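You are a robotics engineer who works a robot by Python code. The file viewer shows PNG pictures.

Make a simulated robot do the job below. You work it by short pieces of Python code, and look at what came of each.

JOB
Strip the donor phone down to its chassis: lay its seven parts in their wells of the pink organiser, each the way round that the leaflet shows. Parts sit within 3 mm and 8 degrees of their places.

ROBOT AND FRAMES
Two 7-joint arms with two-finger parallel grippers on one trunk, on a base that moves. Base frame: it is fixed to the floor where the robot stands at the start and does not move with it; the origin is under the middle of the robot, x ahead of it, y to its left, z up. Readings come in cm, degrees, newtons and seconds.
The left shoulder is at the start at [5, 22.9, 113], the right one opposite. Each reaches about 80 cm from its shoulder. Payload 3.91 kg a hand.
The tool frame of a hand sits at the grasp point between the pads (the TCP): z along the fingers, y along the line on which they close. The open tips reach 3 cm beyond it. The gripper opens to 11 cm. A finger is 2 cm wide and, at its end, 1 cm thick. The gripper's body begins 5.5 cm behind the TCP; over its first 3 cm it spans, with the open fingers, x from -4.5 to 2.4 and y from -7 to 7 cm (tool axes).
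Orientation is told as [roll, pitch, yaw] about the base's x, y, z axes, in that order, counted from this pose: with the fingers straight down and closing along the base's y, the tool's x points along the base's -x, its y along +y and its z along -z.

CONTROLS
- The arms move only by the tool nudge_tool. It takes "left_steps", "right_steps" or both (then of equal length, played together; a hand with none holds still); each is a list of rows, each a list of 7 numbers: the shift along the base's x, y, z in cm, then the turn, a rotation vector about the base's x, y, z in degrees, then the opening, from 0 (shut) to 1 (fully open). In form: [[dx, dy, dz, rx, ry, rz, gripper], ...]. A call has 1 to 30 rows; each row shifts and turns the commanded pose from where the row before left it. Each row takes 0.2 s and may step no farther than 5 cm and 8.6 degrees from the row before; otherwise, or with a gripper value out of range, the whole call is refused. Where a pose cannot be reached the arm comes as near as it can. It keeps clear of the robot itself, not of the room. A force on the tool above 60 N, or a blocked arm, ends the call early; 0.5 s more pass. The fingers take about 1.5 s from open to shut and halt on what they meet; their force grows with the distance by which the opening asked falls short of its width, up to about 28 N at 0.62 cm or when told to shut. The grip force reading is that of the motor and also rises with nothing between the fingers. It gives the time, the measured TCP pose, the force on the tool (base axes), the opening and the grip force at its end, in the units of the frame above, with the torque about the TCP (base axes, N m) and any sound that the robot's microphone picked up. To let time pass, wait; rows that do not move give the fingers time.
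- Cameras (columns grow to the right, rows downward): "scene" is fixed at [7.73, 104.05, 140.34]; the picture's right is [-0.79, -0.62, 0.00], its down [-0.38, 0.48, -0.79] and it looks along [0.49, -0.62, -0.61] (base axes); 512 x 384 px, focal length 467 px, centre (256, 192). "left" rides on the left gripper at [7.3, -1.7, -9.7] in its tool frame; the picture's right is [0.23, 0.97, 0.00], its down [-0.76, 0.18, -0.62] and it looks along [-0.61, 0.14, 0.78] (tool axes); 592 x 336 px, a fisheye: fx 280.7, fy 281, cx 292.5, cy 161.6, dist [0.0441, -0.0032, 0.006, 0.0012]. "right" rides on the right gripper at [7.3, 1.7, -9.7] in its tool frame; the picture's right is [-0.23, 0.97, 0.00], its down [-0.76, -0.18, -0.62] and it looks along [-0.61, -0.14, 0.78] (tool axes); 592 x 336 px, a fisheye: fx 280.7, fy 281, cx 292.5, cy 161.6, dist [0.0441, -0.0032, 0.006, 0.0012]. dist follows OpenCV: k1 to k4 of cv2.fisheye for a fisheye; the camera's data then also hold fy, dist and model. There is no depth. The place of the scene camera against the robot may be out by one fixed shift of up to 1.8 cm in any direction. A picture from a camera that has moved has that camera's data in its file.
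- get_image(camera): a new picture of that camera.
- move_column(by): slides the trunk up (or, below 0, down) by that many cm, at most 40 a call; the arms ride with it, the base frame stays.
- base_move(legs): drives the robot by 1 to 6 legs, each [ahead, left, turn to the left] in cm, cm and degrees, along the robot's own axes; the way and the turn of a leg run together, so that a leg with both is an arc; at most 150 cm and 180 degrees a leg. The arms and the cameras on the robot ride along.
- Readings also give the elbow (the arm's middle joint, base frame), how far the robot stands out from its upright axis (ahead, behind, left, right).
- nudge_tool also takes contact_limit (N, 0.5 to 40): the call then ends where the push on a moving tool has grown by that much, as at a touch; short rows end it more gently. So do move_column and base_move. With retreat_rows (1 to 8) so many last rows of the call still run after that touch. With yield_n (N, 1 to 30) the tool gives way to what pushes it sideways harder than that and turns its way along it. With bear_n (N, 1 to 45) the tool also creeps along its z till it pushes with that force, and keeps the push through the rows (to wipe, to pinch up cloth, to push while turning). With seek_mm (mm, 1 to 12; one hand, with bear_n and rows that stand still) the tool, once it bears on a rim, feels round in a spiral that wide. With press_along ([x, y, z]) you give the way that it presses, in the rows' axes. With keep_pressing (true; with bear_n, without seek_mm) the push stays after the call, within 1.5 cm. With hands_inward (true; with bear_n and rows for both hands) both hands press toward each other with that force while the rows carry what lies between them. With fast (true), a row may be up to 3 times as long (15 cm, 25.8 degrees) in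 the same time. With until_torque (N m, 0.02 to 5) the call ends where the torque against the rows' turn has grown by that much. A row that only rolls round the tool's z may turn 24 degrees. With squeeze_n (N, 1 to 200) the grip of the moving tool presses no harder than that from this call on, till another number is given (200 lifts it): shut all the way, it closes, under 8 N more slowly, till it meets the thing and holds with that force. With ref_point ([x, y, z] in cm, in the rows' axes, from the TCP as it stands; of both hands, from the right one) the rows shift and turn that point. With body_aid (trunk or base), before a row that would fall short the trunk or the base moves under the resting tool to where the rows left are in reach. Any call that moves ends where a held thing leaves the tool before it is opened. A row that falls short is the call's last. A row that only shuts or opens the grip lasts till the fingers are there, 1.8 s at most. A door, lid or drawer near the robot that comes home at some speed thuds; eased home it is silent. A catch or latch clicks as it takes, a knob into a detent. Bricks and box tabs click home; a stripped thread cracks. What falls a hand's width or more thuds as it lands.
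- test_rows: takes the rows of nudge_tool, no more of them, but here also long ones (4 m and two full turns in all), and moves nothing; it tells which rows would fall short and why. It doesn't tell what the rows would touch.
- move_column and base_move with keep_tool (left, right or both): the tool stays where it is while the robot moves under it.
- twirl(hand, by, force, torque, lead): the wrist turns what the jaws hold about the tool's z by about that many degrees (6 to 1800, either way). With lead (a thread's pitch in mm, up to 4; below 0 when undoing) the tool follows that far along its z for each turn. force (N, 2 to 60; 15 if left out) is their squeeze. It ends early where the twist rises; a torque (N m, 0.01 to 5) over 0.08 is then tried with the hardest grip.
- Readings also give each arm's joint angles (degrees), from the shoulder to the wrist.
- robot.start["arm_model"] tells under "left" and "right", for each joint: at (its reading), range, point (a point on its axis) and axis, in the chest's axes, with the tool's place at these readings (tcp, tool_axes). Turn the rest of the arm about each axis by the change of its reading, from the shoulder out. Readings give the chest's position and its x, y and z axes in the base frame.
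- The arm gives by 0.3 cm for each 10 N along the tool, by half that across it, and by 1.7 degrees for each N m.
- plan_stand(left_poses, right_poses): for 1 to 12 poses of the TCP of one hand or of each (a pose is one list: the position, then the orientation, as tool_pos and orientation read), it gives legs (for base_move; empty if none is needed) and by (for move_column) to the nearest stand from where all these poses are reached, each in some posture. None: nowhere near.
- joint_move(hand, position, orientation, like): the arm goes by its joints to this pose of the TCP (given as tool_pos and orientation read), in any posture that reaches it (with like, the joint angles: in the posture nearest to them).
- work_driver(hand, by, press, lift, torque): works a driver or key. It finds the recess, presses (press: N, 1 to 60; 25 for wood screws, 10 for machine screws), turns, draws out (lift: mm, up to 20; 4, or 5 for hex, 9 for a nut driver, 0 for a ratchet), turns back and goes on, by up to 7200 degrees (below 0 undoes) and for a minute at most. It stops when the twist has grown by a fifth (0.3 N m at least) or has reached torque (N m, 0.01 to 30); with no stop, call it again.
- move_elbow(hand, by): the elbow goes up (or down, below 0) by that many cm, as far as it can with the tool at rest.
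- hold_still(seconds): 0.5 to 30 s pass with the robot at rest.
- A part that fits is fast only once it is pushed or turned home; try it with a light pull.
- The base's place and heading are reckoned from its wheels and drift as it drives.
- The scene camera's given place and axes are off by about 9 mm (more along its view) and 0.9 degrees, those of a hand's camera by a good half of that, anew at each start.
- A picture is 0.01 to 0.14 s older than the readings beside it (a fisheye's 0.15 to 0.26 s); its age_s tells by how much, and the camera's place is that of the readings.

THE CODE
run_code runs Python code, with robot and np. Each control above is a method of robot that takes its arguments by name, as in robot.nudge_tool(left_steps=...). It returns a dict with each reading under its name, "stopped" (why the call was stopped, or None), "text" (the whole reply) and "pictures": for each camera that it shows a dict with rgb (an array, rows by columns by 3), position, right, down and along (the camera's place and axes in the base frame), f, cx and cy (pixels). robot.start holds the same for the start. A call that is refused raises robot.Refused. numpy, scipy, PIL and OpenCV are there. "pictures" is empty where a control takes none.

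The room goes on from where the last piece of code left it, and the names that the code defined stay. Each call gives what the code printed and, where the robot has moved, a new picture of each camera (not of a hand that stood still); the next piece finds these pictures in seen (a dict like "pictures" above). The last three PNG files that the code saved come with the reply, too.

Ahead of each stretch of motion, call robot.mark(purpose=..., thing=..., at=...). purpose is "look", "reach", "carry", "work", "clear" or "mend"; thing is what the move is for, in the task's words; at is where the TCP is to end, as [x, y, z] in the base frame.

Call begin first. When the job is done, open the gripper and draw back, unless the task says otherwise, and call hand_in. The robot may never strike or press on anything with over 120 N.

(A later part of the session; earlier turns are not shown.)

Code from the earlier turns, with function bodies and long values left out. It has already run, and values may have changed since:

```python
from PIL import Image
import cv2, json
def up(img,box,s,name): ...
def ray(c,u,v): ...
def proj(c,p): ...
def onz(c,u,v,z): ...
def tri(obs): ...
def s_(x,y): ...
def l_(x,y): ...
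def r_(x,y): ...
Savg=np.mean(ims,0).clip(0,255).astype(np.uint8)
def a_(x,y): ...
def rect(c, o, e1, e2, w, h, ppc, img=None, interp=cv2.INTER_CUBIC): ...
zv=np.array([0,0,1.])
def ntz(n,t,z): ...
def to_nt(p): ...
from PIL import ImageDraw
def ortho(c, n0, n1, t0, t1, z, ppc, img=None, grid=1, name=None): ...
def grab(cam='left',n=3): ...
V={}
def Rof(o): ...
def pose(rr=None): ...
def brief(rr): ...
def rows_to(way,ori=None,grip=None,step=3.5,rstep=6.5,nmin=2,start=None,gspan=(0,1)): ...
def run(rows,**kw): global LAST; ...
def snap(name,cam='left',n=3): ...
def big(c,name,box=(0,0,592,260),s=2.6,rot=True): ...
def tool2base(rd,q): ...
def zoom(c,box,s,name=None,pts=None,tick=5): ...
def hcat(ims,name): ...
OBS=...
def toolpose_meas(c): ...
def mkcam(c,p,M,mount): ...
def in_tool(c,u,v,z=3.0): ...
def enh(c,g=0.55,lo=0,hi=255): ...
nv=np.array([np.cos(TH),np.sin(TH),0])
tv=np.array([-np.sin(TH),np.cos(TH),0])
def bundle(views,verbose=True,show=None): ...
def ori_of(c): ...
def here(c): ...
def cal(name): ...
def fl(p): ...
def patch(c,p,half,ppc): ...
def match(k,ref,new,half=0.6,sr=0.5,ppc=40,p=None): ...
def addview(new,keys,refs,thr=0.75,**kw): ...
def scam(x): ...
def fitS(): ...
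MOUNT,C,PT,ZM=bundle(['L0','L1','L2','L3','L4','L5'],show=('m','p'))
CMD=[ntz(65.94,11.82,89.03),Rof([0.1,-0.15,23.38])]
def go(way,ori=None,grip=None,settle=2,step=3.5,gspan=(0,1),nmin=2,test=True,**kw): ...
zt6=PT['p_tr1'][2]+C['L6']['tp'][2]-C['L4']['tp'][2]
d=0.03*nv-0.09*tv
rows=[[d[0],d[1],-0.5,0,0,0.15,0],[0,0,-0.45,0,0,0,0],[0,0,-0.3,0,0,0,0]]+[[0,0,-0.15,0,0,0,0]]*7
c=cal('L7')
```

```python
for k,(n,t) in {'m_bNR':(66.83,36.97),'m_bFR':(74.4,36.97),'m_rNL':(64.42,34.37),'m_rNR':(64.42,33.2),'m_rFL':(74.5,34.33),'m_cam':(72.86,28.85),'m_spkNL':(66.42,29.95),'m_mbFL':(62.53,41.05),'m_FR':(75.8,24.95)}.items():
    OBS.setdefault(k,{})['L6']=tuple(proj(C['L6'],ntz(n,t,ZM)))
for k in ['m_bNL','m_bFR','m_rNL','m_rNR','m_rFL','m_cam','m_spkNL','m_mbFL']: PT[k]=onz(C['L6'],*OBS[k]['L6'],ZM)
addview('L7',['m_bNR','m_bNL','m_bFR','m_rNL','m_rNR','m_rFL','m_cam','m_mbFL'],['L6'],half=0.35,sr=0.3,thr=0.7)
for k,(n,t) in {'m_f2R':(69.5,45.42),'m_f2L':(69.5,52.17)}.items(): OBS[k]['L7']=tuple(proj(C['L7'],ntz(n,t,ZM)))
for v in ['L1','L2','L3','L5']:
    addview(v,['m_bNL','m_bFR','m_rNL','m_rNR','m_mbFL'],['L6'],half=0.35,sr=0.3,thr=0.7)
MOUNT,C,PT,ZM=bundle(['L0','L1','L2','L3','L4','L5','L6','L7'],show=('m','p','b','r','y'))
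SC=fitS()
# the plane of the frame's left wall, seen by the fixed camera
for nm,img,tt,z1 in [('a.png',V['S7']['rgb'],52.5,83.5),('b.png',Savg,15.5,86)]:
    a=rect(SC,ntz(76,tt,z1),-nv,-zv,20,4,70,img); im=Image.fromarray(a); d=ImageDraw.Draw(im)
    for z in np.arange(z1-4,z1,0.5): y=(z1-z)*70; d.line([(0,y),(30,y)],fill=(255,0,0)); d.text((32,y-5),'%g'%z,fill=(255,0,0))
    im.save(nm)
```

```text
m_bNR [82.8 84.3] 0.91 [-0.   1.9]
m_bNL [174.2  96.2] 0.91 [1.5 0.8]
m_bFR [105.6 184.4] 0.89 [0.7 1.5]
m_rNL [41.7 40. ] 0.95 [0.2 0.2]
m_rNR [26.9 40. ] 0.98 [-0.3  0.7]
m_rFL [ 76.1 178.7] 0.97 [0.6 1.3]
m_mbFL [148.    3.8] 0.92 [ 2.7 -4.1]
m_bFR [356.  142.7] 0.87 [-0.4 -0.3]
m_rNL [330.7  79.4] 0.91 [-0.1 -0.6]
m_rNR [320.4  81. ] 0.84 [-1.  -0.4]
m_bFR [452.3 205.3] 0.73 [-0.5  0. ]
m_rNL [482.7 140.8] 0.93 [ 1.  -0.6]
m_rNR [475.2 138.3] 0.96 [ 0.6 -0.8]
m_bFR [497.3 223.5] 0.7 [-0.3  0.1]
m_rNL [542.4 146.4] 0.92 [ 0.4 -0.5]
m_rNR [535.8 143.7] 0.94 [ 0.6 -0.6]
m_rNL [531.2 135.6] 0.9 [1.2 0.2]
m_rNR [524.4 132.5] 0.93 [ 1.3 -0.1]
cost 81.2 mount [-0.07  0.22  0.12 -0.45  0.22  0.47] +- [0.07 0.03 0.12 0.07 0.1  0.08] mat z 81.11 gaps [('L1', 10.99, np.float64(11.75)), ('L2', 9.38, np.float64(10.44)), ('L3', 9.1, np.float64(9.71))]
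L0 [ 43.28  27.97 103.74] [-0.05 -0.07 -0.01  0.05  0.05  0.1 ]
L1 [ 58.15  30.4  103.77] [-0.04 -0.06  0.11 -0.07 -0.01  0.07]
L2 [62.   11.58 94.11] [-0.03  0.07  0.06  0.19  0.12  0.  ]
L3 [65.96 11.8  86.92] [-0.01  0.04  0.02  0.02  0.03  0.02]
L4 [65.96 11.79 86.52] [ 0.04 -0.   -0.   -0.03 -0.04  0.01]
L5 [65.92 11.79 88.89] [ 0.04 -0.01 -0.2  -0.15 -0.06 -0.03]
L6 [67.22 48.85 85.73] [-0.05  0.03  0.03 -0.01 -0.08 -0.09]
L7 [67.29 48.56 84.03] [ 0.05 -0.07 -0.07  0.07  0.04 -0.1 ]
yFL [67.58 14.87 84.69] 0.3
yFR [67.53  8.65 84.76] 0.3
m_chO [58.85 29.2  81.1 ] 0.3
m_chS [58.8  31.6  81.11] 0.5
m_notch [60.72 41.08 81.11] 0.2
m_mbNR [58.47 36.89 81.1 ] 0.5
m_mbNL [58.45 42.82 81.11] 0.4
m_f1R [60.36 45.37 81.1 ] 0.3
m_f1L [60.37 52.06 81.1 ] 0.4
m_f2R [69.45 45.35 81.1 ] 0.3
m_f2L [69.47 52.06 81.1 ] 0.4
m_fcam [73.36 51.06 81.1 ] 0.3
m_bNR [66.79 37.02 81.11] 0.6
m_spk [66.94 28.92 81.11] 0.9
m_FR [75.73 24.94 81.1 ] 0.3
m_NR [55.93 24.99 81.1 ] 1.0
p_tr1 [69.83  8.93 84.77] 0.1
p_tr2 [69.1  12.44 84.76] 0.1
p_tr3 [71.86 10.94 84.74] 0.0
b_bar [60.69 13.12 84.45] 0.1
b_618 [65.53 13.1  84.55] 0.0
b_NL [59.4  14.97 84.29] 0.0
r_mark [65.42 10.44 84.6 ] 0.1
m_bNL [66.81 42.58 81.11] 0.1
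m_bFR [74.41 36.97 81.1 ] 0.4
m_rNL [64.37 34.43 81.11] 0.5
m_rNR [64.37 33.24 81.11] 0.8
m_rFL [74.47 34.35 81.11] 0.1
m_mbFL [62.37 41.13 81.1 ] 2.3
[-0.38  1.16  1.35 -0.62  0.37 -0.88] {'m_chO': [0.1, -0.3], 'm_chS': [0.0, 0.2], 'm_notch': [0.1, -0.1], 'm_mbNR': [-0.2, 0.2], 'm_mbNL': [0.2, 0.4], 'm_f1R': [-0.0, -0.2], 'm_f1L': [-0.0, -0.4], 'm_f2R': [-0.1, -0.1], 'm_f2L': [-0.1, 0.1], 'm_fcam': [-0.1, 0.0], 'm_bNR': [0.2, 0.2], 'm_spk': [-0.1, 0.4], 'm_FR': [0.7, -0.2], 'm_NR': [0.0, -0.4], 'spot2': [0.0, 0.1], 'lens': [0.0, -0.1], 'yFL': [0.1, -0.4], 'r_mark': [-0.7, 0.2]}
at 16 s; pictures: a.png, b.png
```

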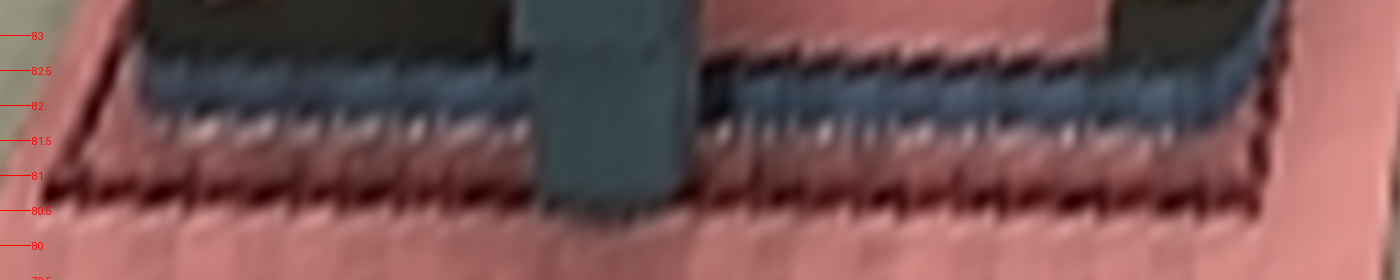

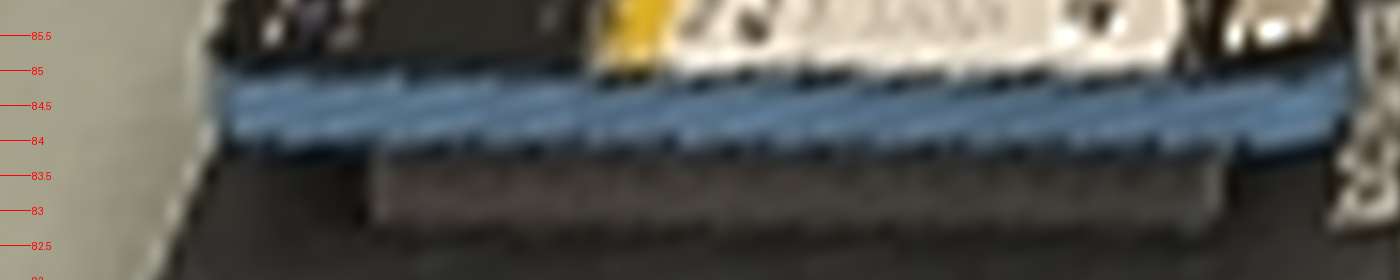

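```python
del OBS['m_mbFL']['L7']
def prof(c,z,axis,fixed,a0,a1,ppc=100,ch=None):
    # mean profile along axis ('n' or 't'), averaged over the range 'fixed' of the other axis
    a=np.arange(a0,a1,1/ppc); f=np.arange(fixed[0],fixed[1],0.04)
    A,F=np.meshgrid(a,f)
    Pp=(A[...,None]*nv+F[...,None]*tv if axis=='n' else A[...,None]*tv+F[...,None]*nv)+z*zv
    uv=proj(c,Pp).astype(np.float32); im=cv2.remap(c['rgb'].astype(np.float32),uv[...,0],uv[...,1],cv2.INTER_CUBIC).mean(0)
    return a,(im.mean(1) if ch is None else im@np.asarray(ch,float))
def edge(c,z,axis,fixed,a0,a1,sign=0,ch=None):
    a,p=prof(c,z,axis,fixed,a0,a1,ch=ch); g=np.gradient(cv2.GaussianBlur(p[None].astype(np.float32),(0,0),3,borderType=cv2.BORDER_REPLICATE)[0])
    g=np.abs(g) if sign==0 else g*sign
    return round(float(a[np.argmax(g)]),2)
def line(c,z,axis,fixed,a0,a1,ch=(0,.5,.5)):
    a,p=prof(c,z,axis,fixed,a0,a1,ch=ch); p=cv2.GaussianBlur(p[None].astype(np.float32),(0,0),4,borderType=cv2.BORDER_REPLICATE)[0]
    return round(float(a[np.argmax(p)]),2)
c=C['L7']
for zt in (82.15,82.3):
    print(zt,'L',edge(c,zt,'t',(70,72.5),52,52.8,1),edge(c,zt,'t',(60.5,64),52,52.8,1),'R',edge(c,zt,'t',(70.5,73),44.3,45,-1),edge(c,zt,'t',(62,65),44.3,44.85,-1),
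      'win',edge(c,zt,'n',(50.8,51.3),60,60.7,1),edge(c,zt,'n',(46,51),68.8,69.8,-1),'far',edge(c,zt,'n',(46,51),74.2,75.2,1))
print('print L',line(c,ZM,'t',(61,64),51.8,52.25),line(c,ZM,'t',(66,69),51.8,52.25),'R',line(c,ZM,'t',(62,65),45,45.7),line(c,ZM,'t',(66,69),45,45.7),'n',line(c,ZM,'n',(46,51),69.2,69.8))
c=C['L4']; zt=84.78
print('L4: L',edge(c,zt,'t',(70.5,72.5),15.2,15.9,1),'R',edge(c,zt,'t',(70.8,72.5),7.5,8.2,-1),'win',edge(c,zt,'n',(14,14.7),58.7,59.15,1),edge(c,zt,'n',(10,11),67.7,68.3,-1),'far',edge(c,zt,'n',(9,14),73,73.9,1))
c=C['L2']
print('L2: near',edge(c,zt,'n',(11.5,14),56.3,57.2,-1),'win',edge(c,zt,'n',(10,11),58.7,59.3,1),edge(c,zt,'n',(10,11),67.7,68.3,-1),'far',edge(c,zt,'n',(9,14),73,73.9,1))
c=C['L1']; print('L1 print',[line(c,ZM,'n',(46.5,50),a,a+.8) for a in (58.2,60,69.1,73.7)])
```

```text
82.15 L 52.49 52.55 R 44.63 44.7 win 60.34 68.83 far 74.73
82.3 L 52.42 52.48 R 44.66 44.73 win 60.33 69.08 far 74.54
print L 52.08 52.04 R 45.36 45.34 n 69.43
L4: L 15.58 R 7.89 win 59.08 67.93 far 73.42
L2: near 56.69 win 58.96 67.96 far 73.43
L1 print [58.67, 60.34, 69.43, 74.19]
at 16 s; pictures: none, as the robot has not moved
```

```python
d=0.04*nv+0.14*tv
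rr=run([[d[0],d[1],0.03,0,0,0,0],[0]*7,[0]*7])
c=cal('L8')
def fcheck(c):
    zt=c['tp'][2]-1.75
    print(zt,'L',edge(c,zt,'t',(70,72.5),52,53,1),edge(c,zt,'t',(60.5,64),52.3,52.9,1),'R',edge(c,zt,'t',(70.5,73),44.3,45.1,-1),edge(c,zt,'t',(62,65),44.3,44.95,-1),'win',edge(c,zt,'n',(50.8,51.3),60,60.7,1),edge(c,zt,'n',(46,51),68.8,69.8,-1))
    print('print L',line(c,ZM,'t',(61,64),51.8,52.3),line(c,ZM,'t',(66,69),51.8,52.3),'R',line(c,ZM,'t',(62,65),45,45.7),line(c,ZM,'t',(66,69),45,45.7),'n',line(c,ZM,'n',(46,51),69.2,69.8))
fcheck(c)
```

```text
t 16.8 stop None ntz [67.28 48.73 84.22] ori [0.0, 0.0, 23.2] F [0.3, 0.5, 0.1] T [0.02, -0.02, 0.01] w 7.58 ff 11.8
    left_mean force: [0.2, -0.67, 0.08]
    left_joint angles: [37.9, 98.1, -64.2, 82.8, 100.4, -65.4, 6.9]
    left joints allow a turn about the tool's z of: [180.0, -160.0]
L8 tcp [67.31 48.69 84.18] ori [1.000e-02 4.000e-02 2.322e+01]
82.43270833801051 L 52.44 52.49 R 44.77 44.81 win 60.35 69.11
print L 52.15 52.12 R 45.39 45.38 n 69.55
at 17 s; pictures: scene
```

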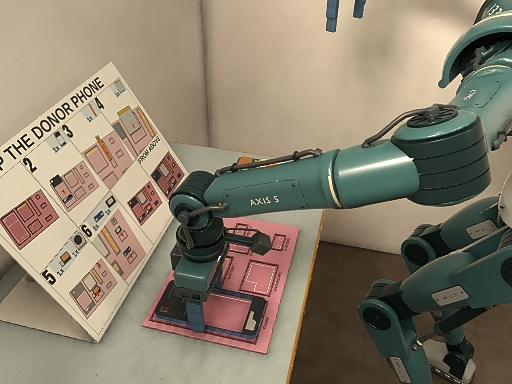

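```python
c7=C['L7']; c8=dict(c7,rgb=V['L8']['rgb'])
for c in (c7,c8):
    print([line(c,ZM,'t',(62,68),51.8,52.3),line(c,ZM,'t',(62,68),45,45.7),line(c,ZM,'t',(67,72),36.7,37.3),line(c,ZM,'t',(65,73),34.1,34.7)],[line(c,ZM,'n',(46,51),69.2,69.8),line(c,ZM,'n',(37.5,42),66.5,67.1),line(c,ZM,'n',(37.5,40.5),62.3,62.8)],
      [edge(c,82.3,'t',(70,72.5),52,53,1),edge(c,82.3,'t',(70.5,73),44.3,45.1,-1)])
print(V['L7']['age_s'],V['L8']['age_s'])
V['S8']=grab('scene',4)
a=zoom(V['S7'],(135,290,290,350),9); b=zoom(V['S8'],(135,290,290,350),9)
o=Image.new('RGB',(a.width,2*a.height));o.paste(a,(0,0));o.paste(b,(0,a.height));o.save('a.png')
zoom(enh(V['L8'],.7),(170,0,450,240),5,'b.png')
```

```text
[52.06, 45.36, 37.0, 34.37] [69.43, 66.8, 62.5] [52.42, 44.66]
[51.95, 45.28, 36.97, 34.35] [69.42, 66.8, 62.52] [52.3, 44.64]
0.228 0.237
at 17 s; pictures: a.png, b.png
```

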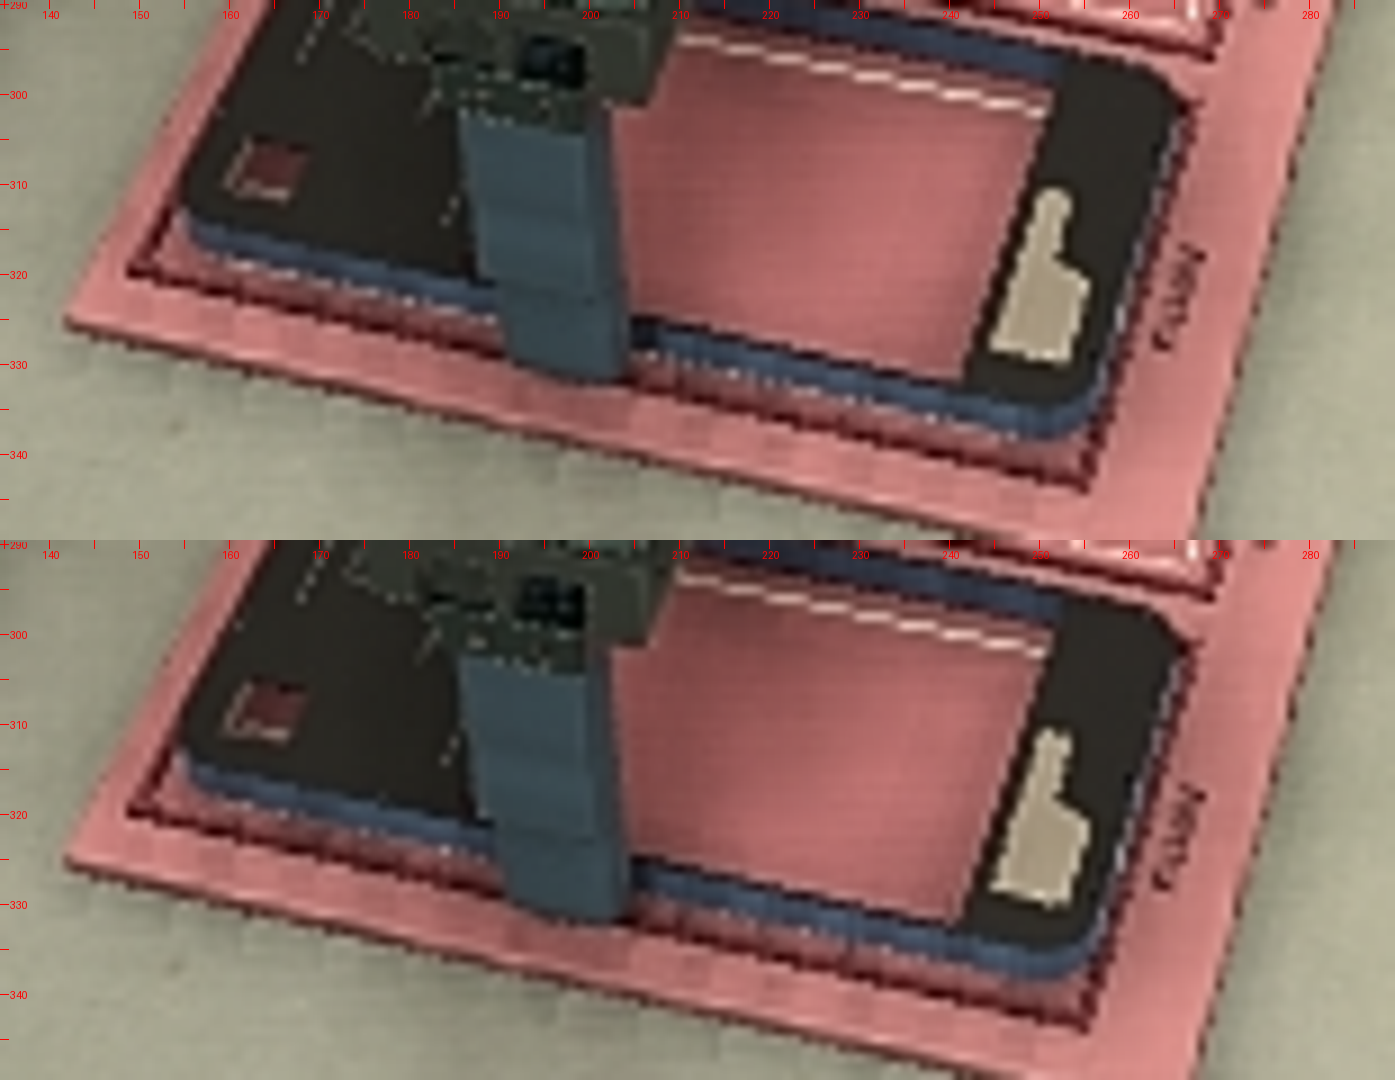

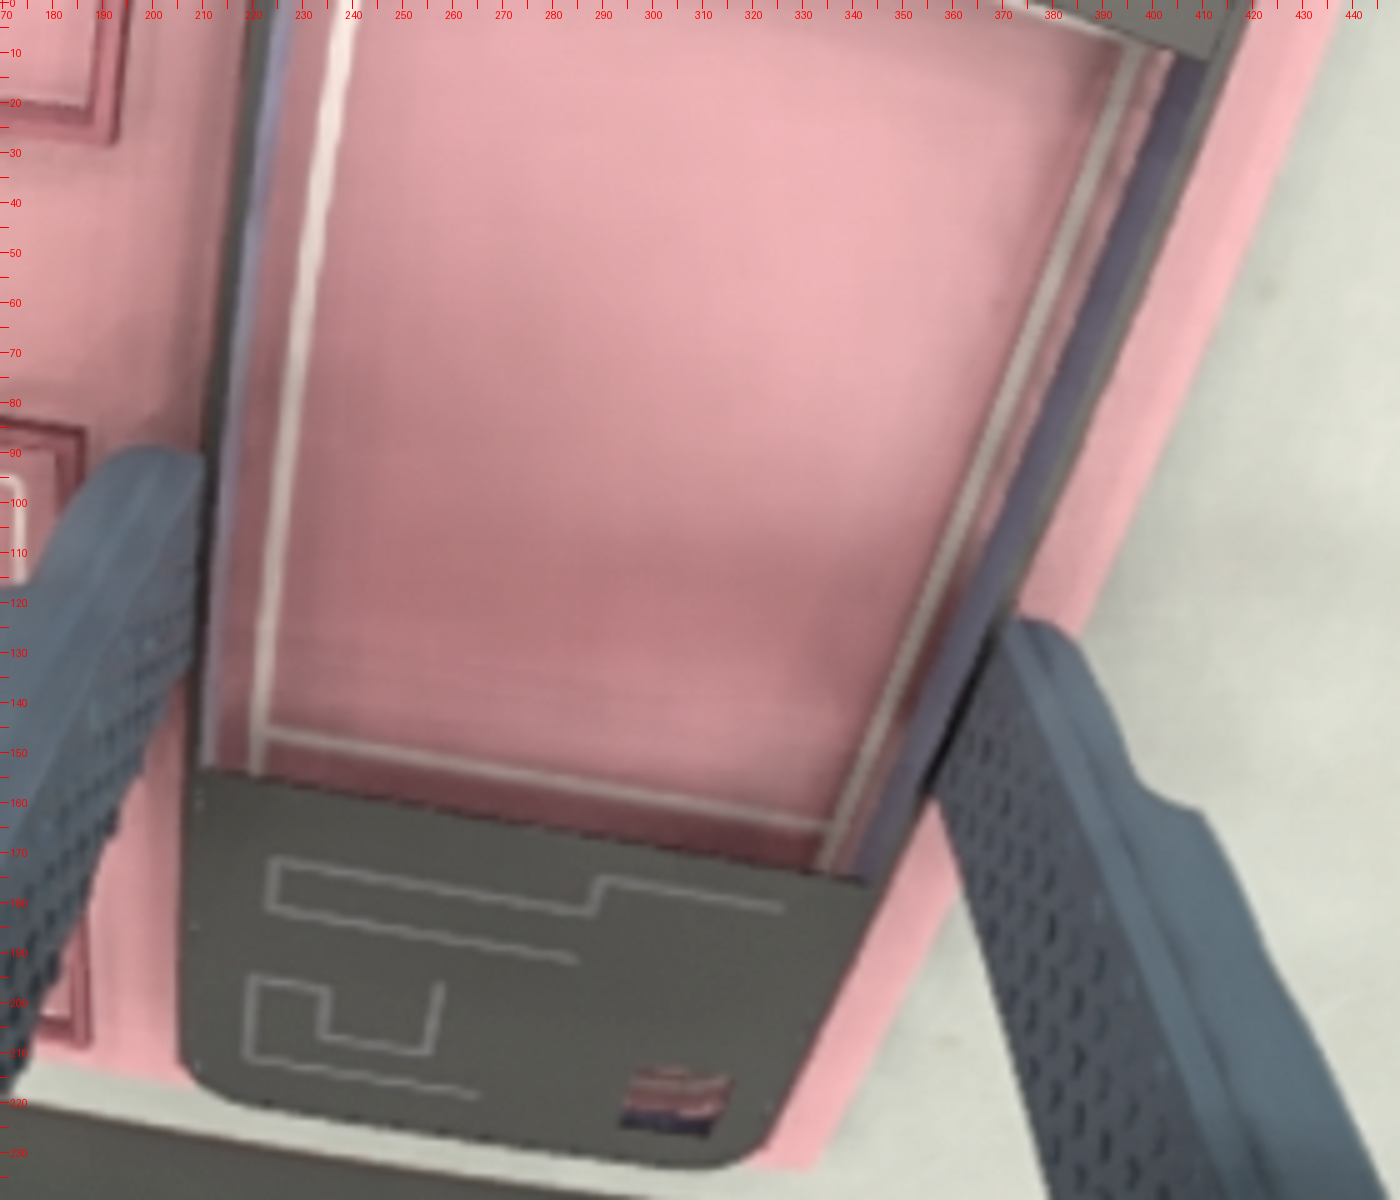

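```python
d=0.02*nv+0.11*tv
rr=run([[d[0],d[1],-0.03,0,0,0,0],[0]*7,[0]*7])
robot.mark(purpose='clear',thing='the frame',at=fl(ntz(67.3,48.75,84.2)))
rr=run([[0,0,0,0,0,0,0.77],[0,0,0,0,0,0,0.77]])
c=cal('L9'); V['S9']=grab('scene',4)
zoom(V['S9'],(135,260,290,360),9,'a.png')
ortho(c,57,78,40,56,ZM+0.9,55,None,1,'b.png')
```

```text
t 17.5 stop None ntz [67.27 48.84 84.12] ori [0.0, 0.0, 23.2] F [0.3, 0.0, -0.2] T [0.02, 0.01, -0.02] w 7.58 ff 12.7
    left_mean force: [0.05, 0.22, -0.44]
    left_joint angles: [37.9, 97.9, -64.2, 82.4, 100.5, -65.4, 6.6]
    left joints allow a turn about the tool's z of: [170.0, -160.0]
t 18.3 stop None ntz [67.26 48.84 84.11] ori [0.0, 0.0, 23.2] F [0.0, -0.3, -0.7] T [-0.02, -0.05, 0.0] w 8.49 ff 0.0
    left_mean force: [-0.18, 0.22, 0.06]
    left_joint angles: [37.9, 97.9, -64.2, 82.4, 100.5, -65.4, 6.6]
    left joints allow a turn about the tool's z of: [170.0, -160.0]
L9 tcp [67.28 48.8  84.1 ] ori [0.000e+00 2.000e-02 2.323e+01]
at 18 s; pictures: scene, left, a.png, b.png
```

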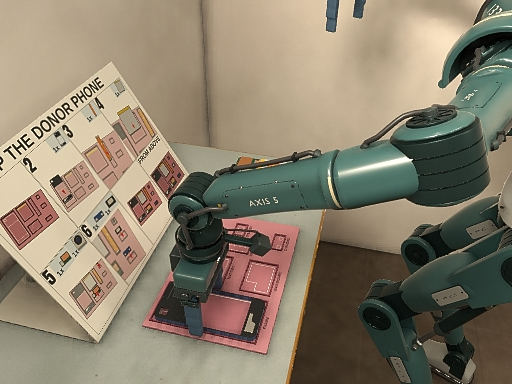

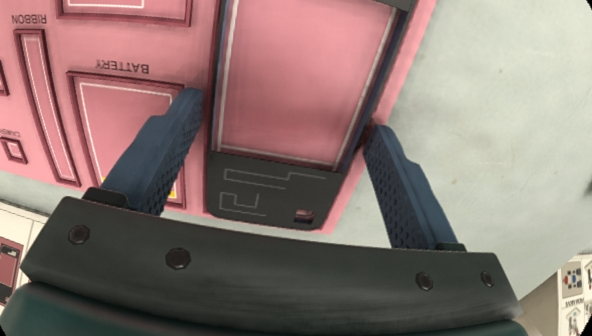

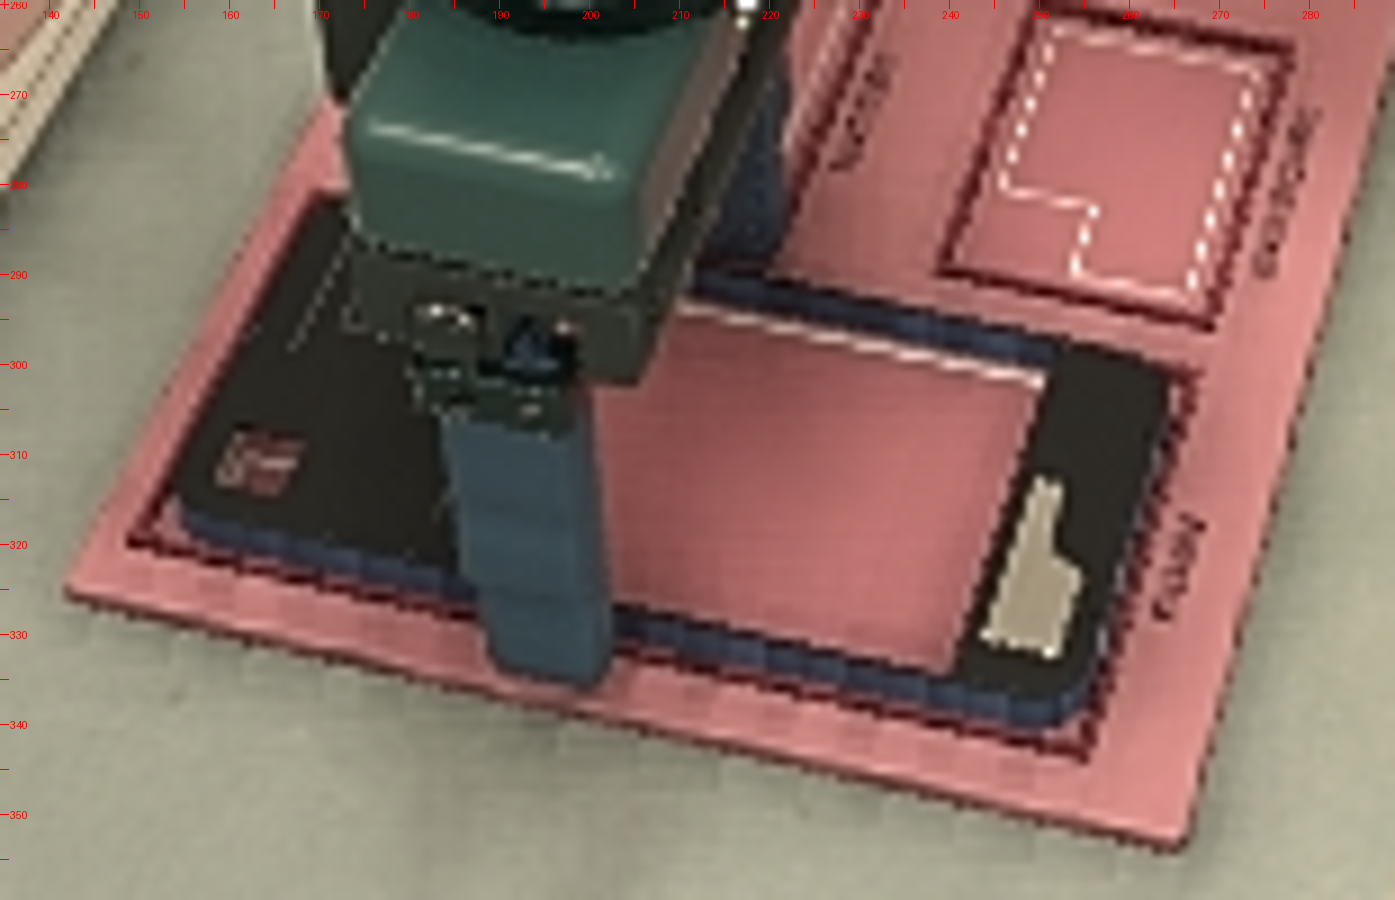

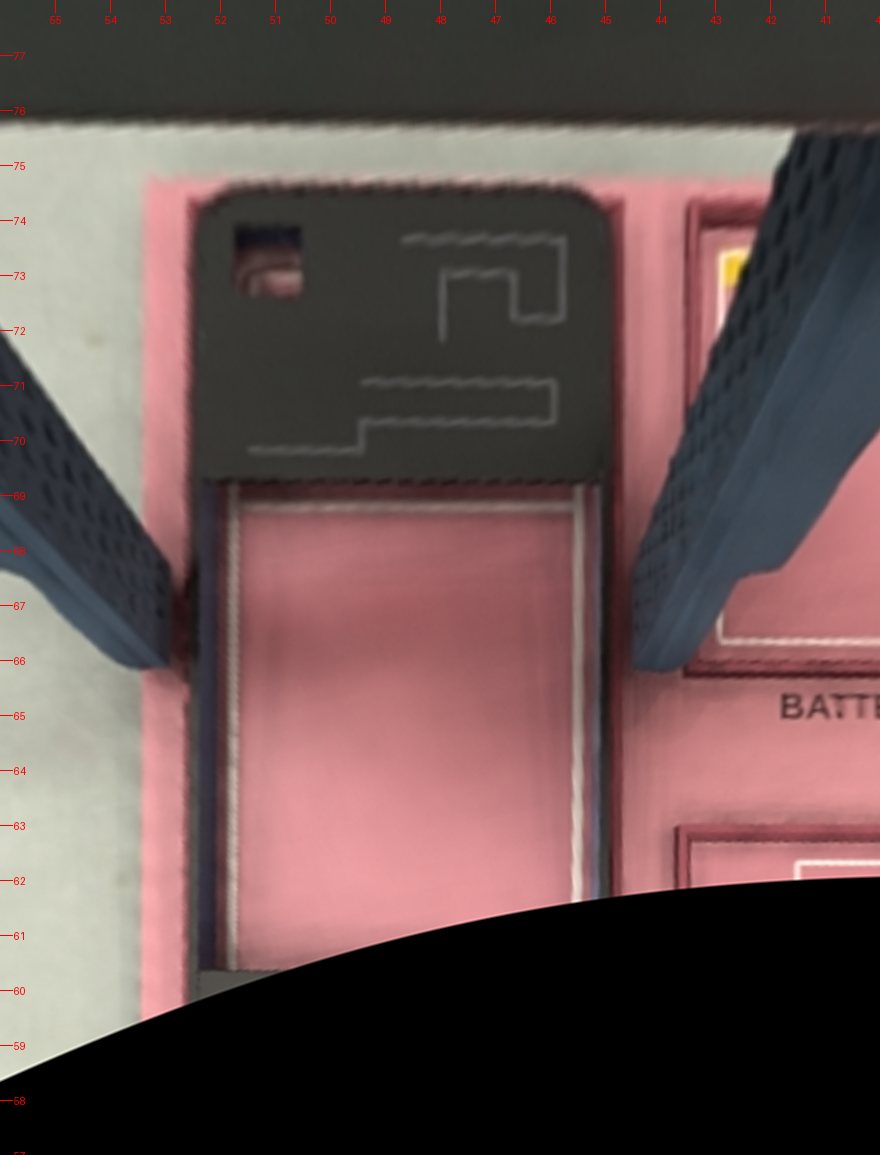

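```python
CMD=[ntz(67.28,48.8,84.1),Rof([0,0,23.25])]
robot.mark(purpose='reach',thing='the ribbon',at=fl(ntz(62.5,22,91.5)))
go([(67.1,48.4,87.5),(65,39,90.8),(62.5,22,91.5)],[0,0,23.4],0.77,step=4)
c=cal('L10'); V['S10']=grab('scene',4); big(c,'a.png')
V['R10']=grab('right',6)
zoom(V['R10'],(400,0,540,80),10,'b.png')
```

```text
t 21.0 stop None ntz [62.72 21.85 91.3 ] ori [0.1, 0.0, 23.3] F [0.7, -0.4, 0.1] T [-0.02, 0.02, -0.04] w 8.49 ff 0.0
    left_mean force: [0.07, -0.35, 0.45]
    left_joint angles: [44.0, 79.1, -44.4, 119.6, 83.3, -94.1, 59.8]
    left joints allow a turn about the tool's z of: [230.0, -110.0]
L10 tcp [62.63 21.81 91.36] ori [ 0.08 -0.03 23.29]
at 21 s; pictures: scene, left, a.png, b.png
```

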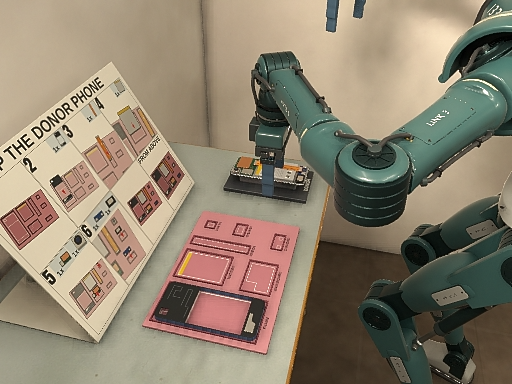

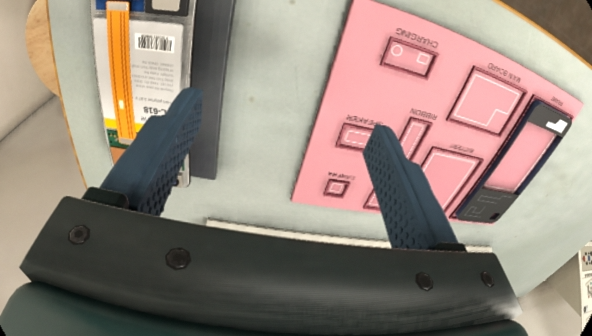

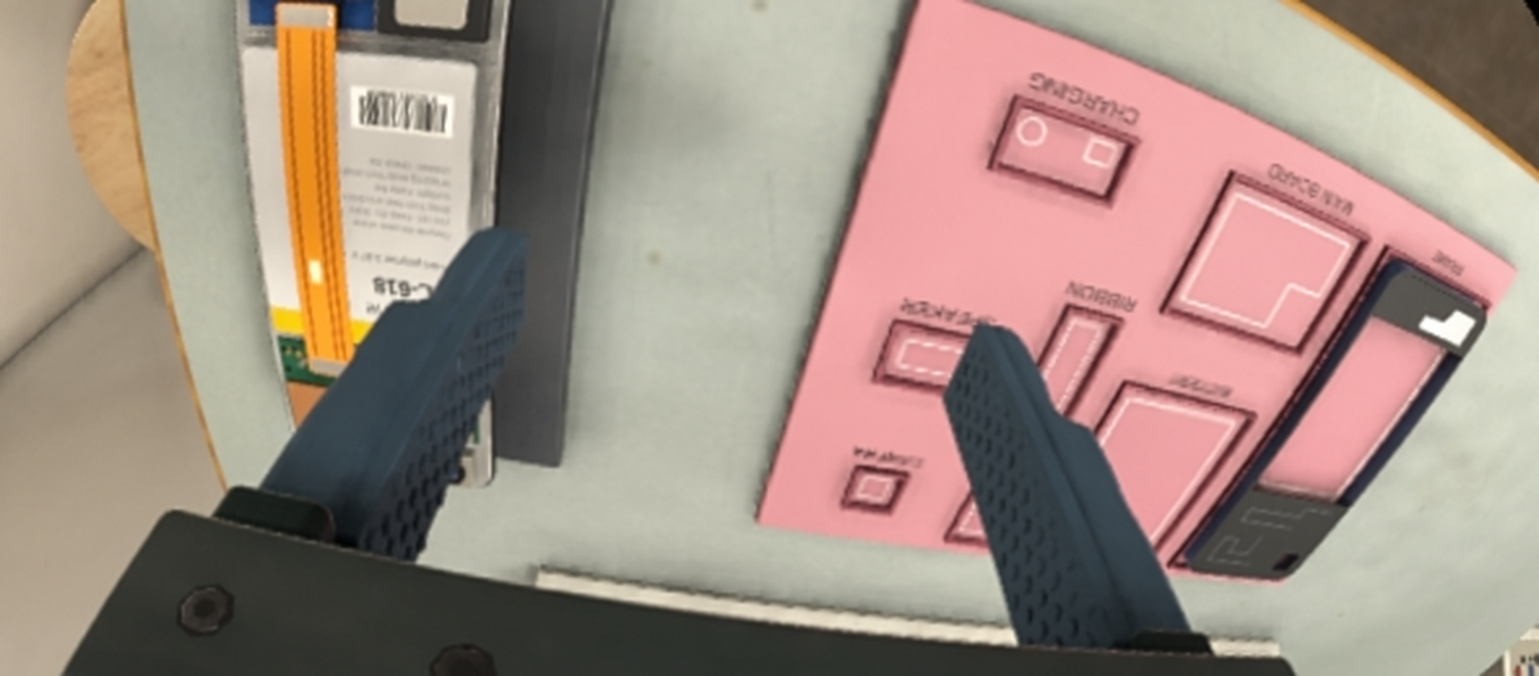

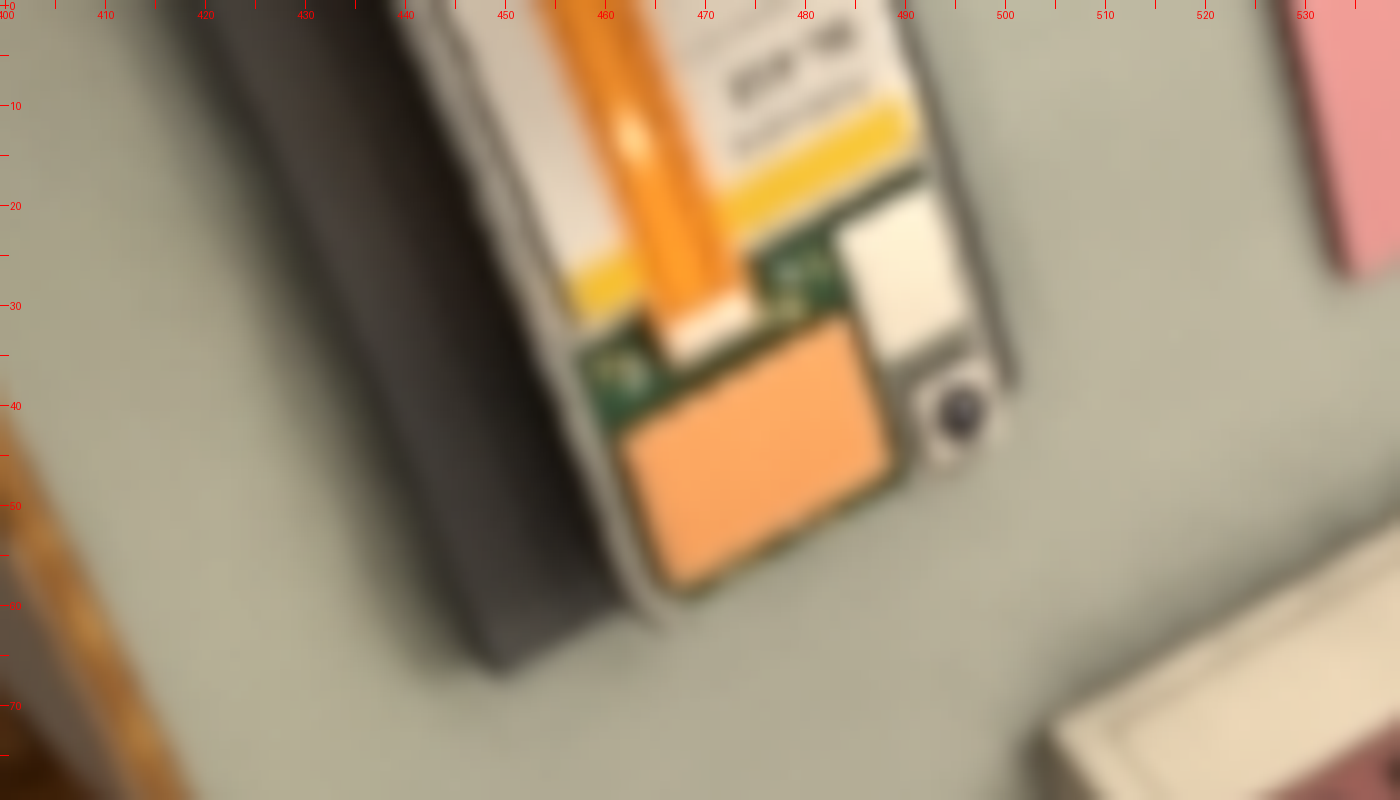

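```python
robot.mark(purpose='reach',thing='the ribbon',at=fl(ntz(61.2,10.6,90.8)))
go([(61.2,10.6,90.8)],[0,0,23.4],0.77,step=4)
c=cal('L11'); V['L11']['rgb']=C['L11']['rgb']=grab('left',8)['rgb']; V['S11']=grab('scene',6)
zoom(c,(205,0,415,235),6,'a.png',tick=10)
hcat([ortho(c,55,76,6,17,84.4,60,None,1),ortho(C['L10'],55,76,6,17,84.4,60,None,1)],'b.png')
zoom(V['S10'],(218,146,322,206),14,'c.png')
```

```text
t 22.5 stop None ntz [61.03 10.57 90.77] ori [0.2, 0.1, 23.1] F [0.1, -0.7, -0.2] T [-0.02, -0.03, -0.04] w 8.49 ff 0.0
    left_mean force: [0.09, -0.3, -0.28]
    left_joint angles: [52.4, 56.7, -50.9, 118.8, 75.5, -104.7, 76.2]
    left joints allow a turn about the tool's z of: [250.0, -100.0]
L11 tcp [61.1  10.52 90.75] ori [ 0.16  0.1  23.19]
at 23 s; pictures: scene, left, a.png, b.png, c.png
```

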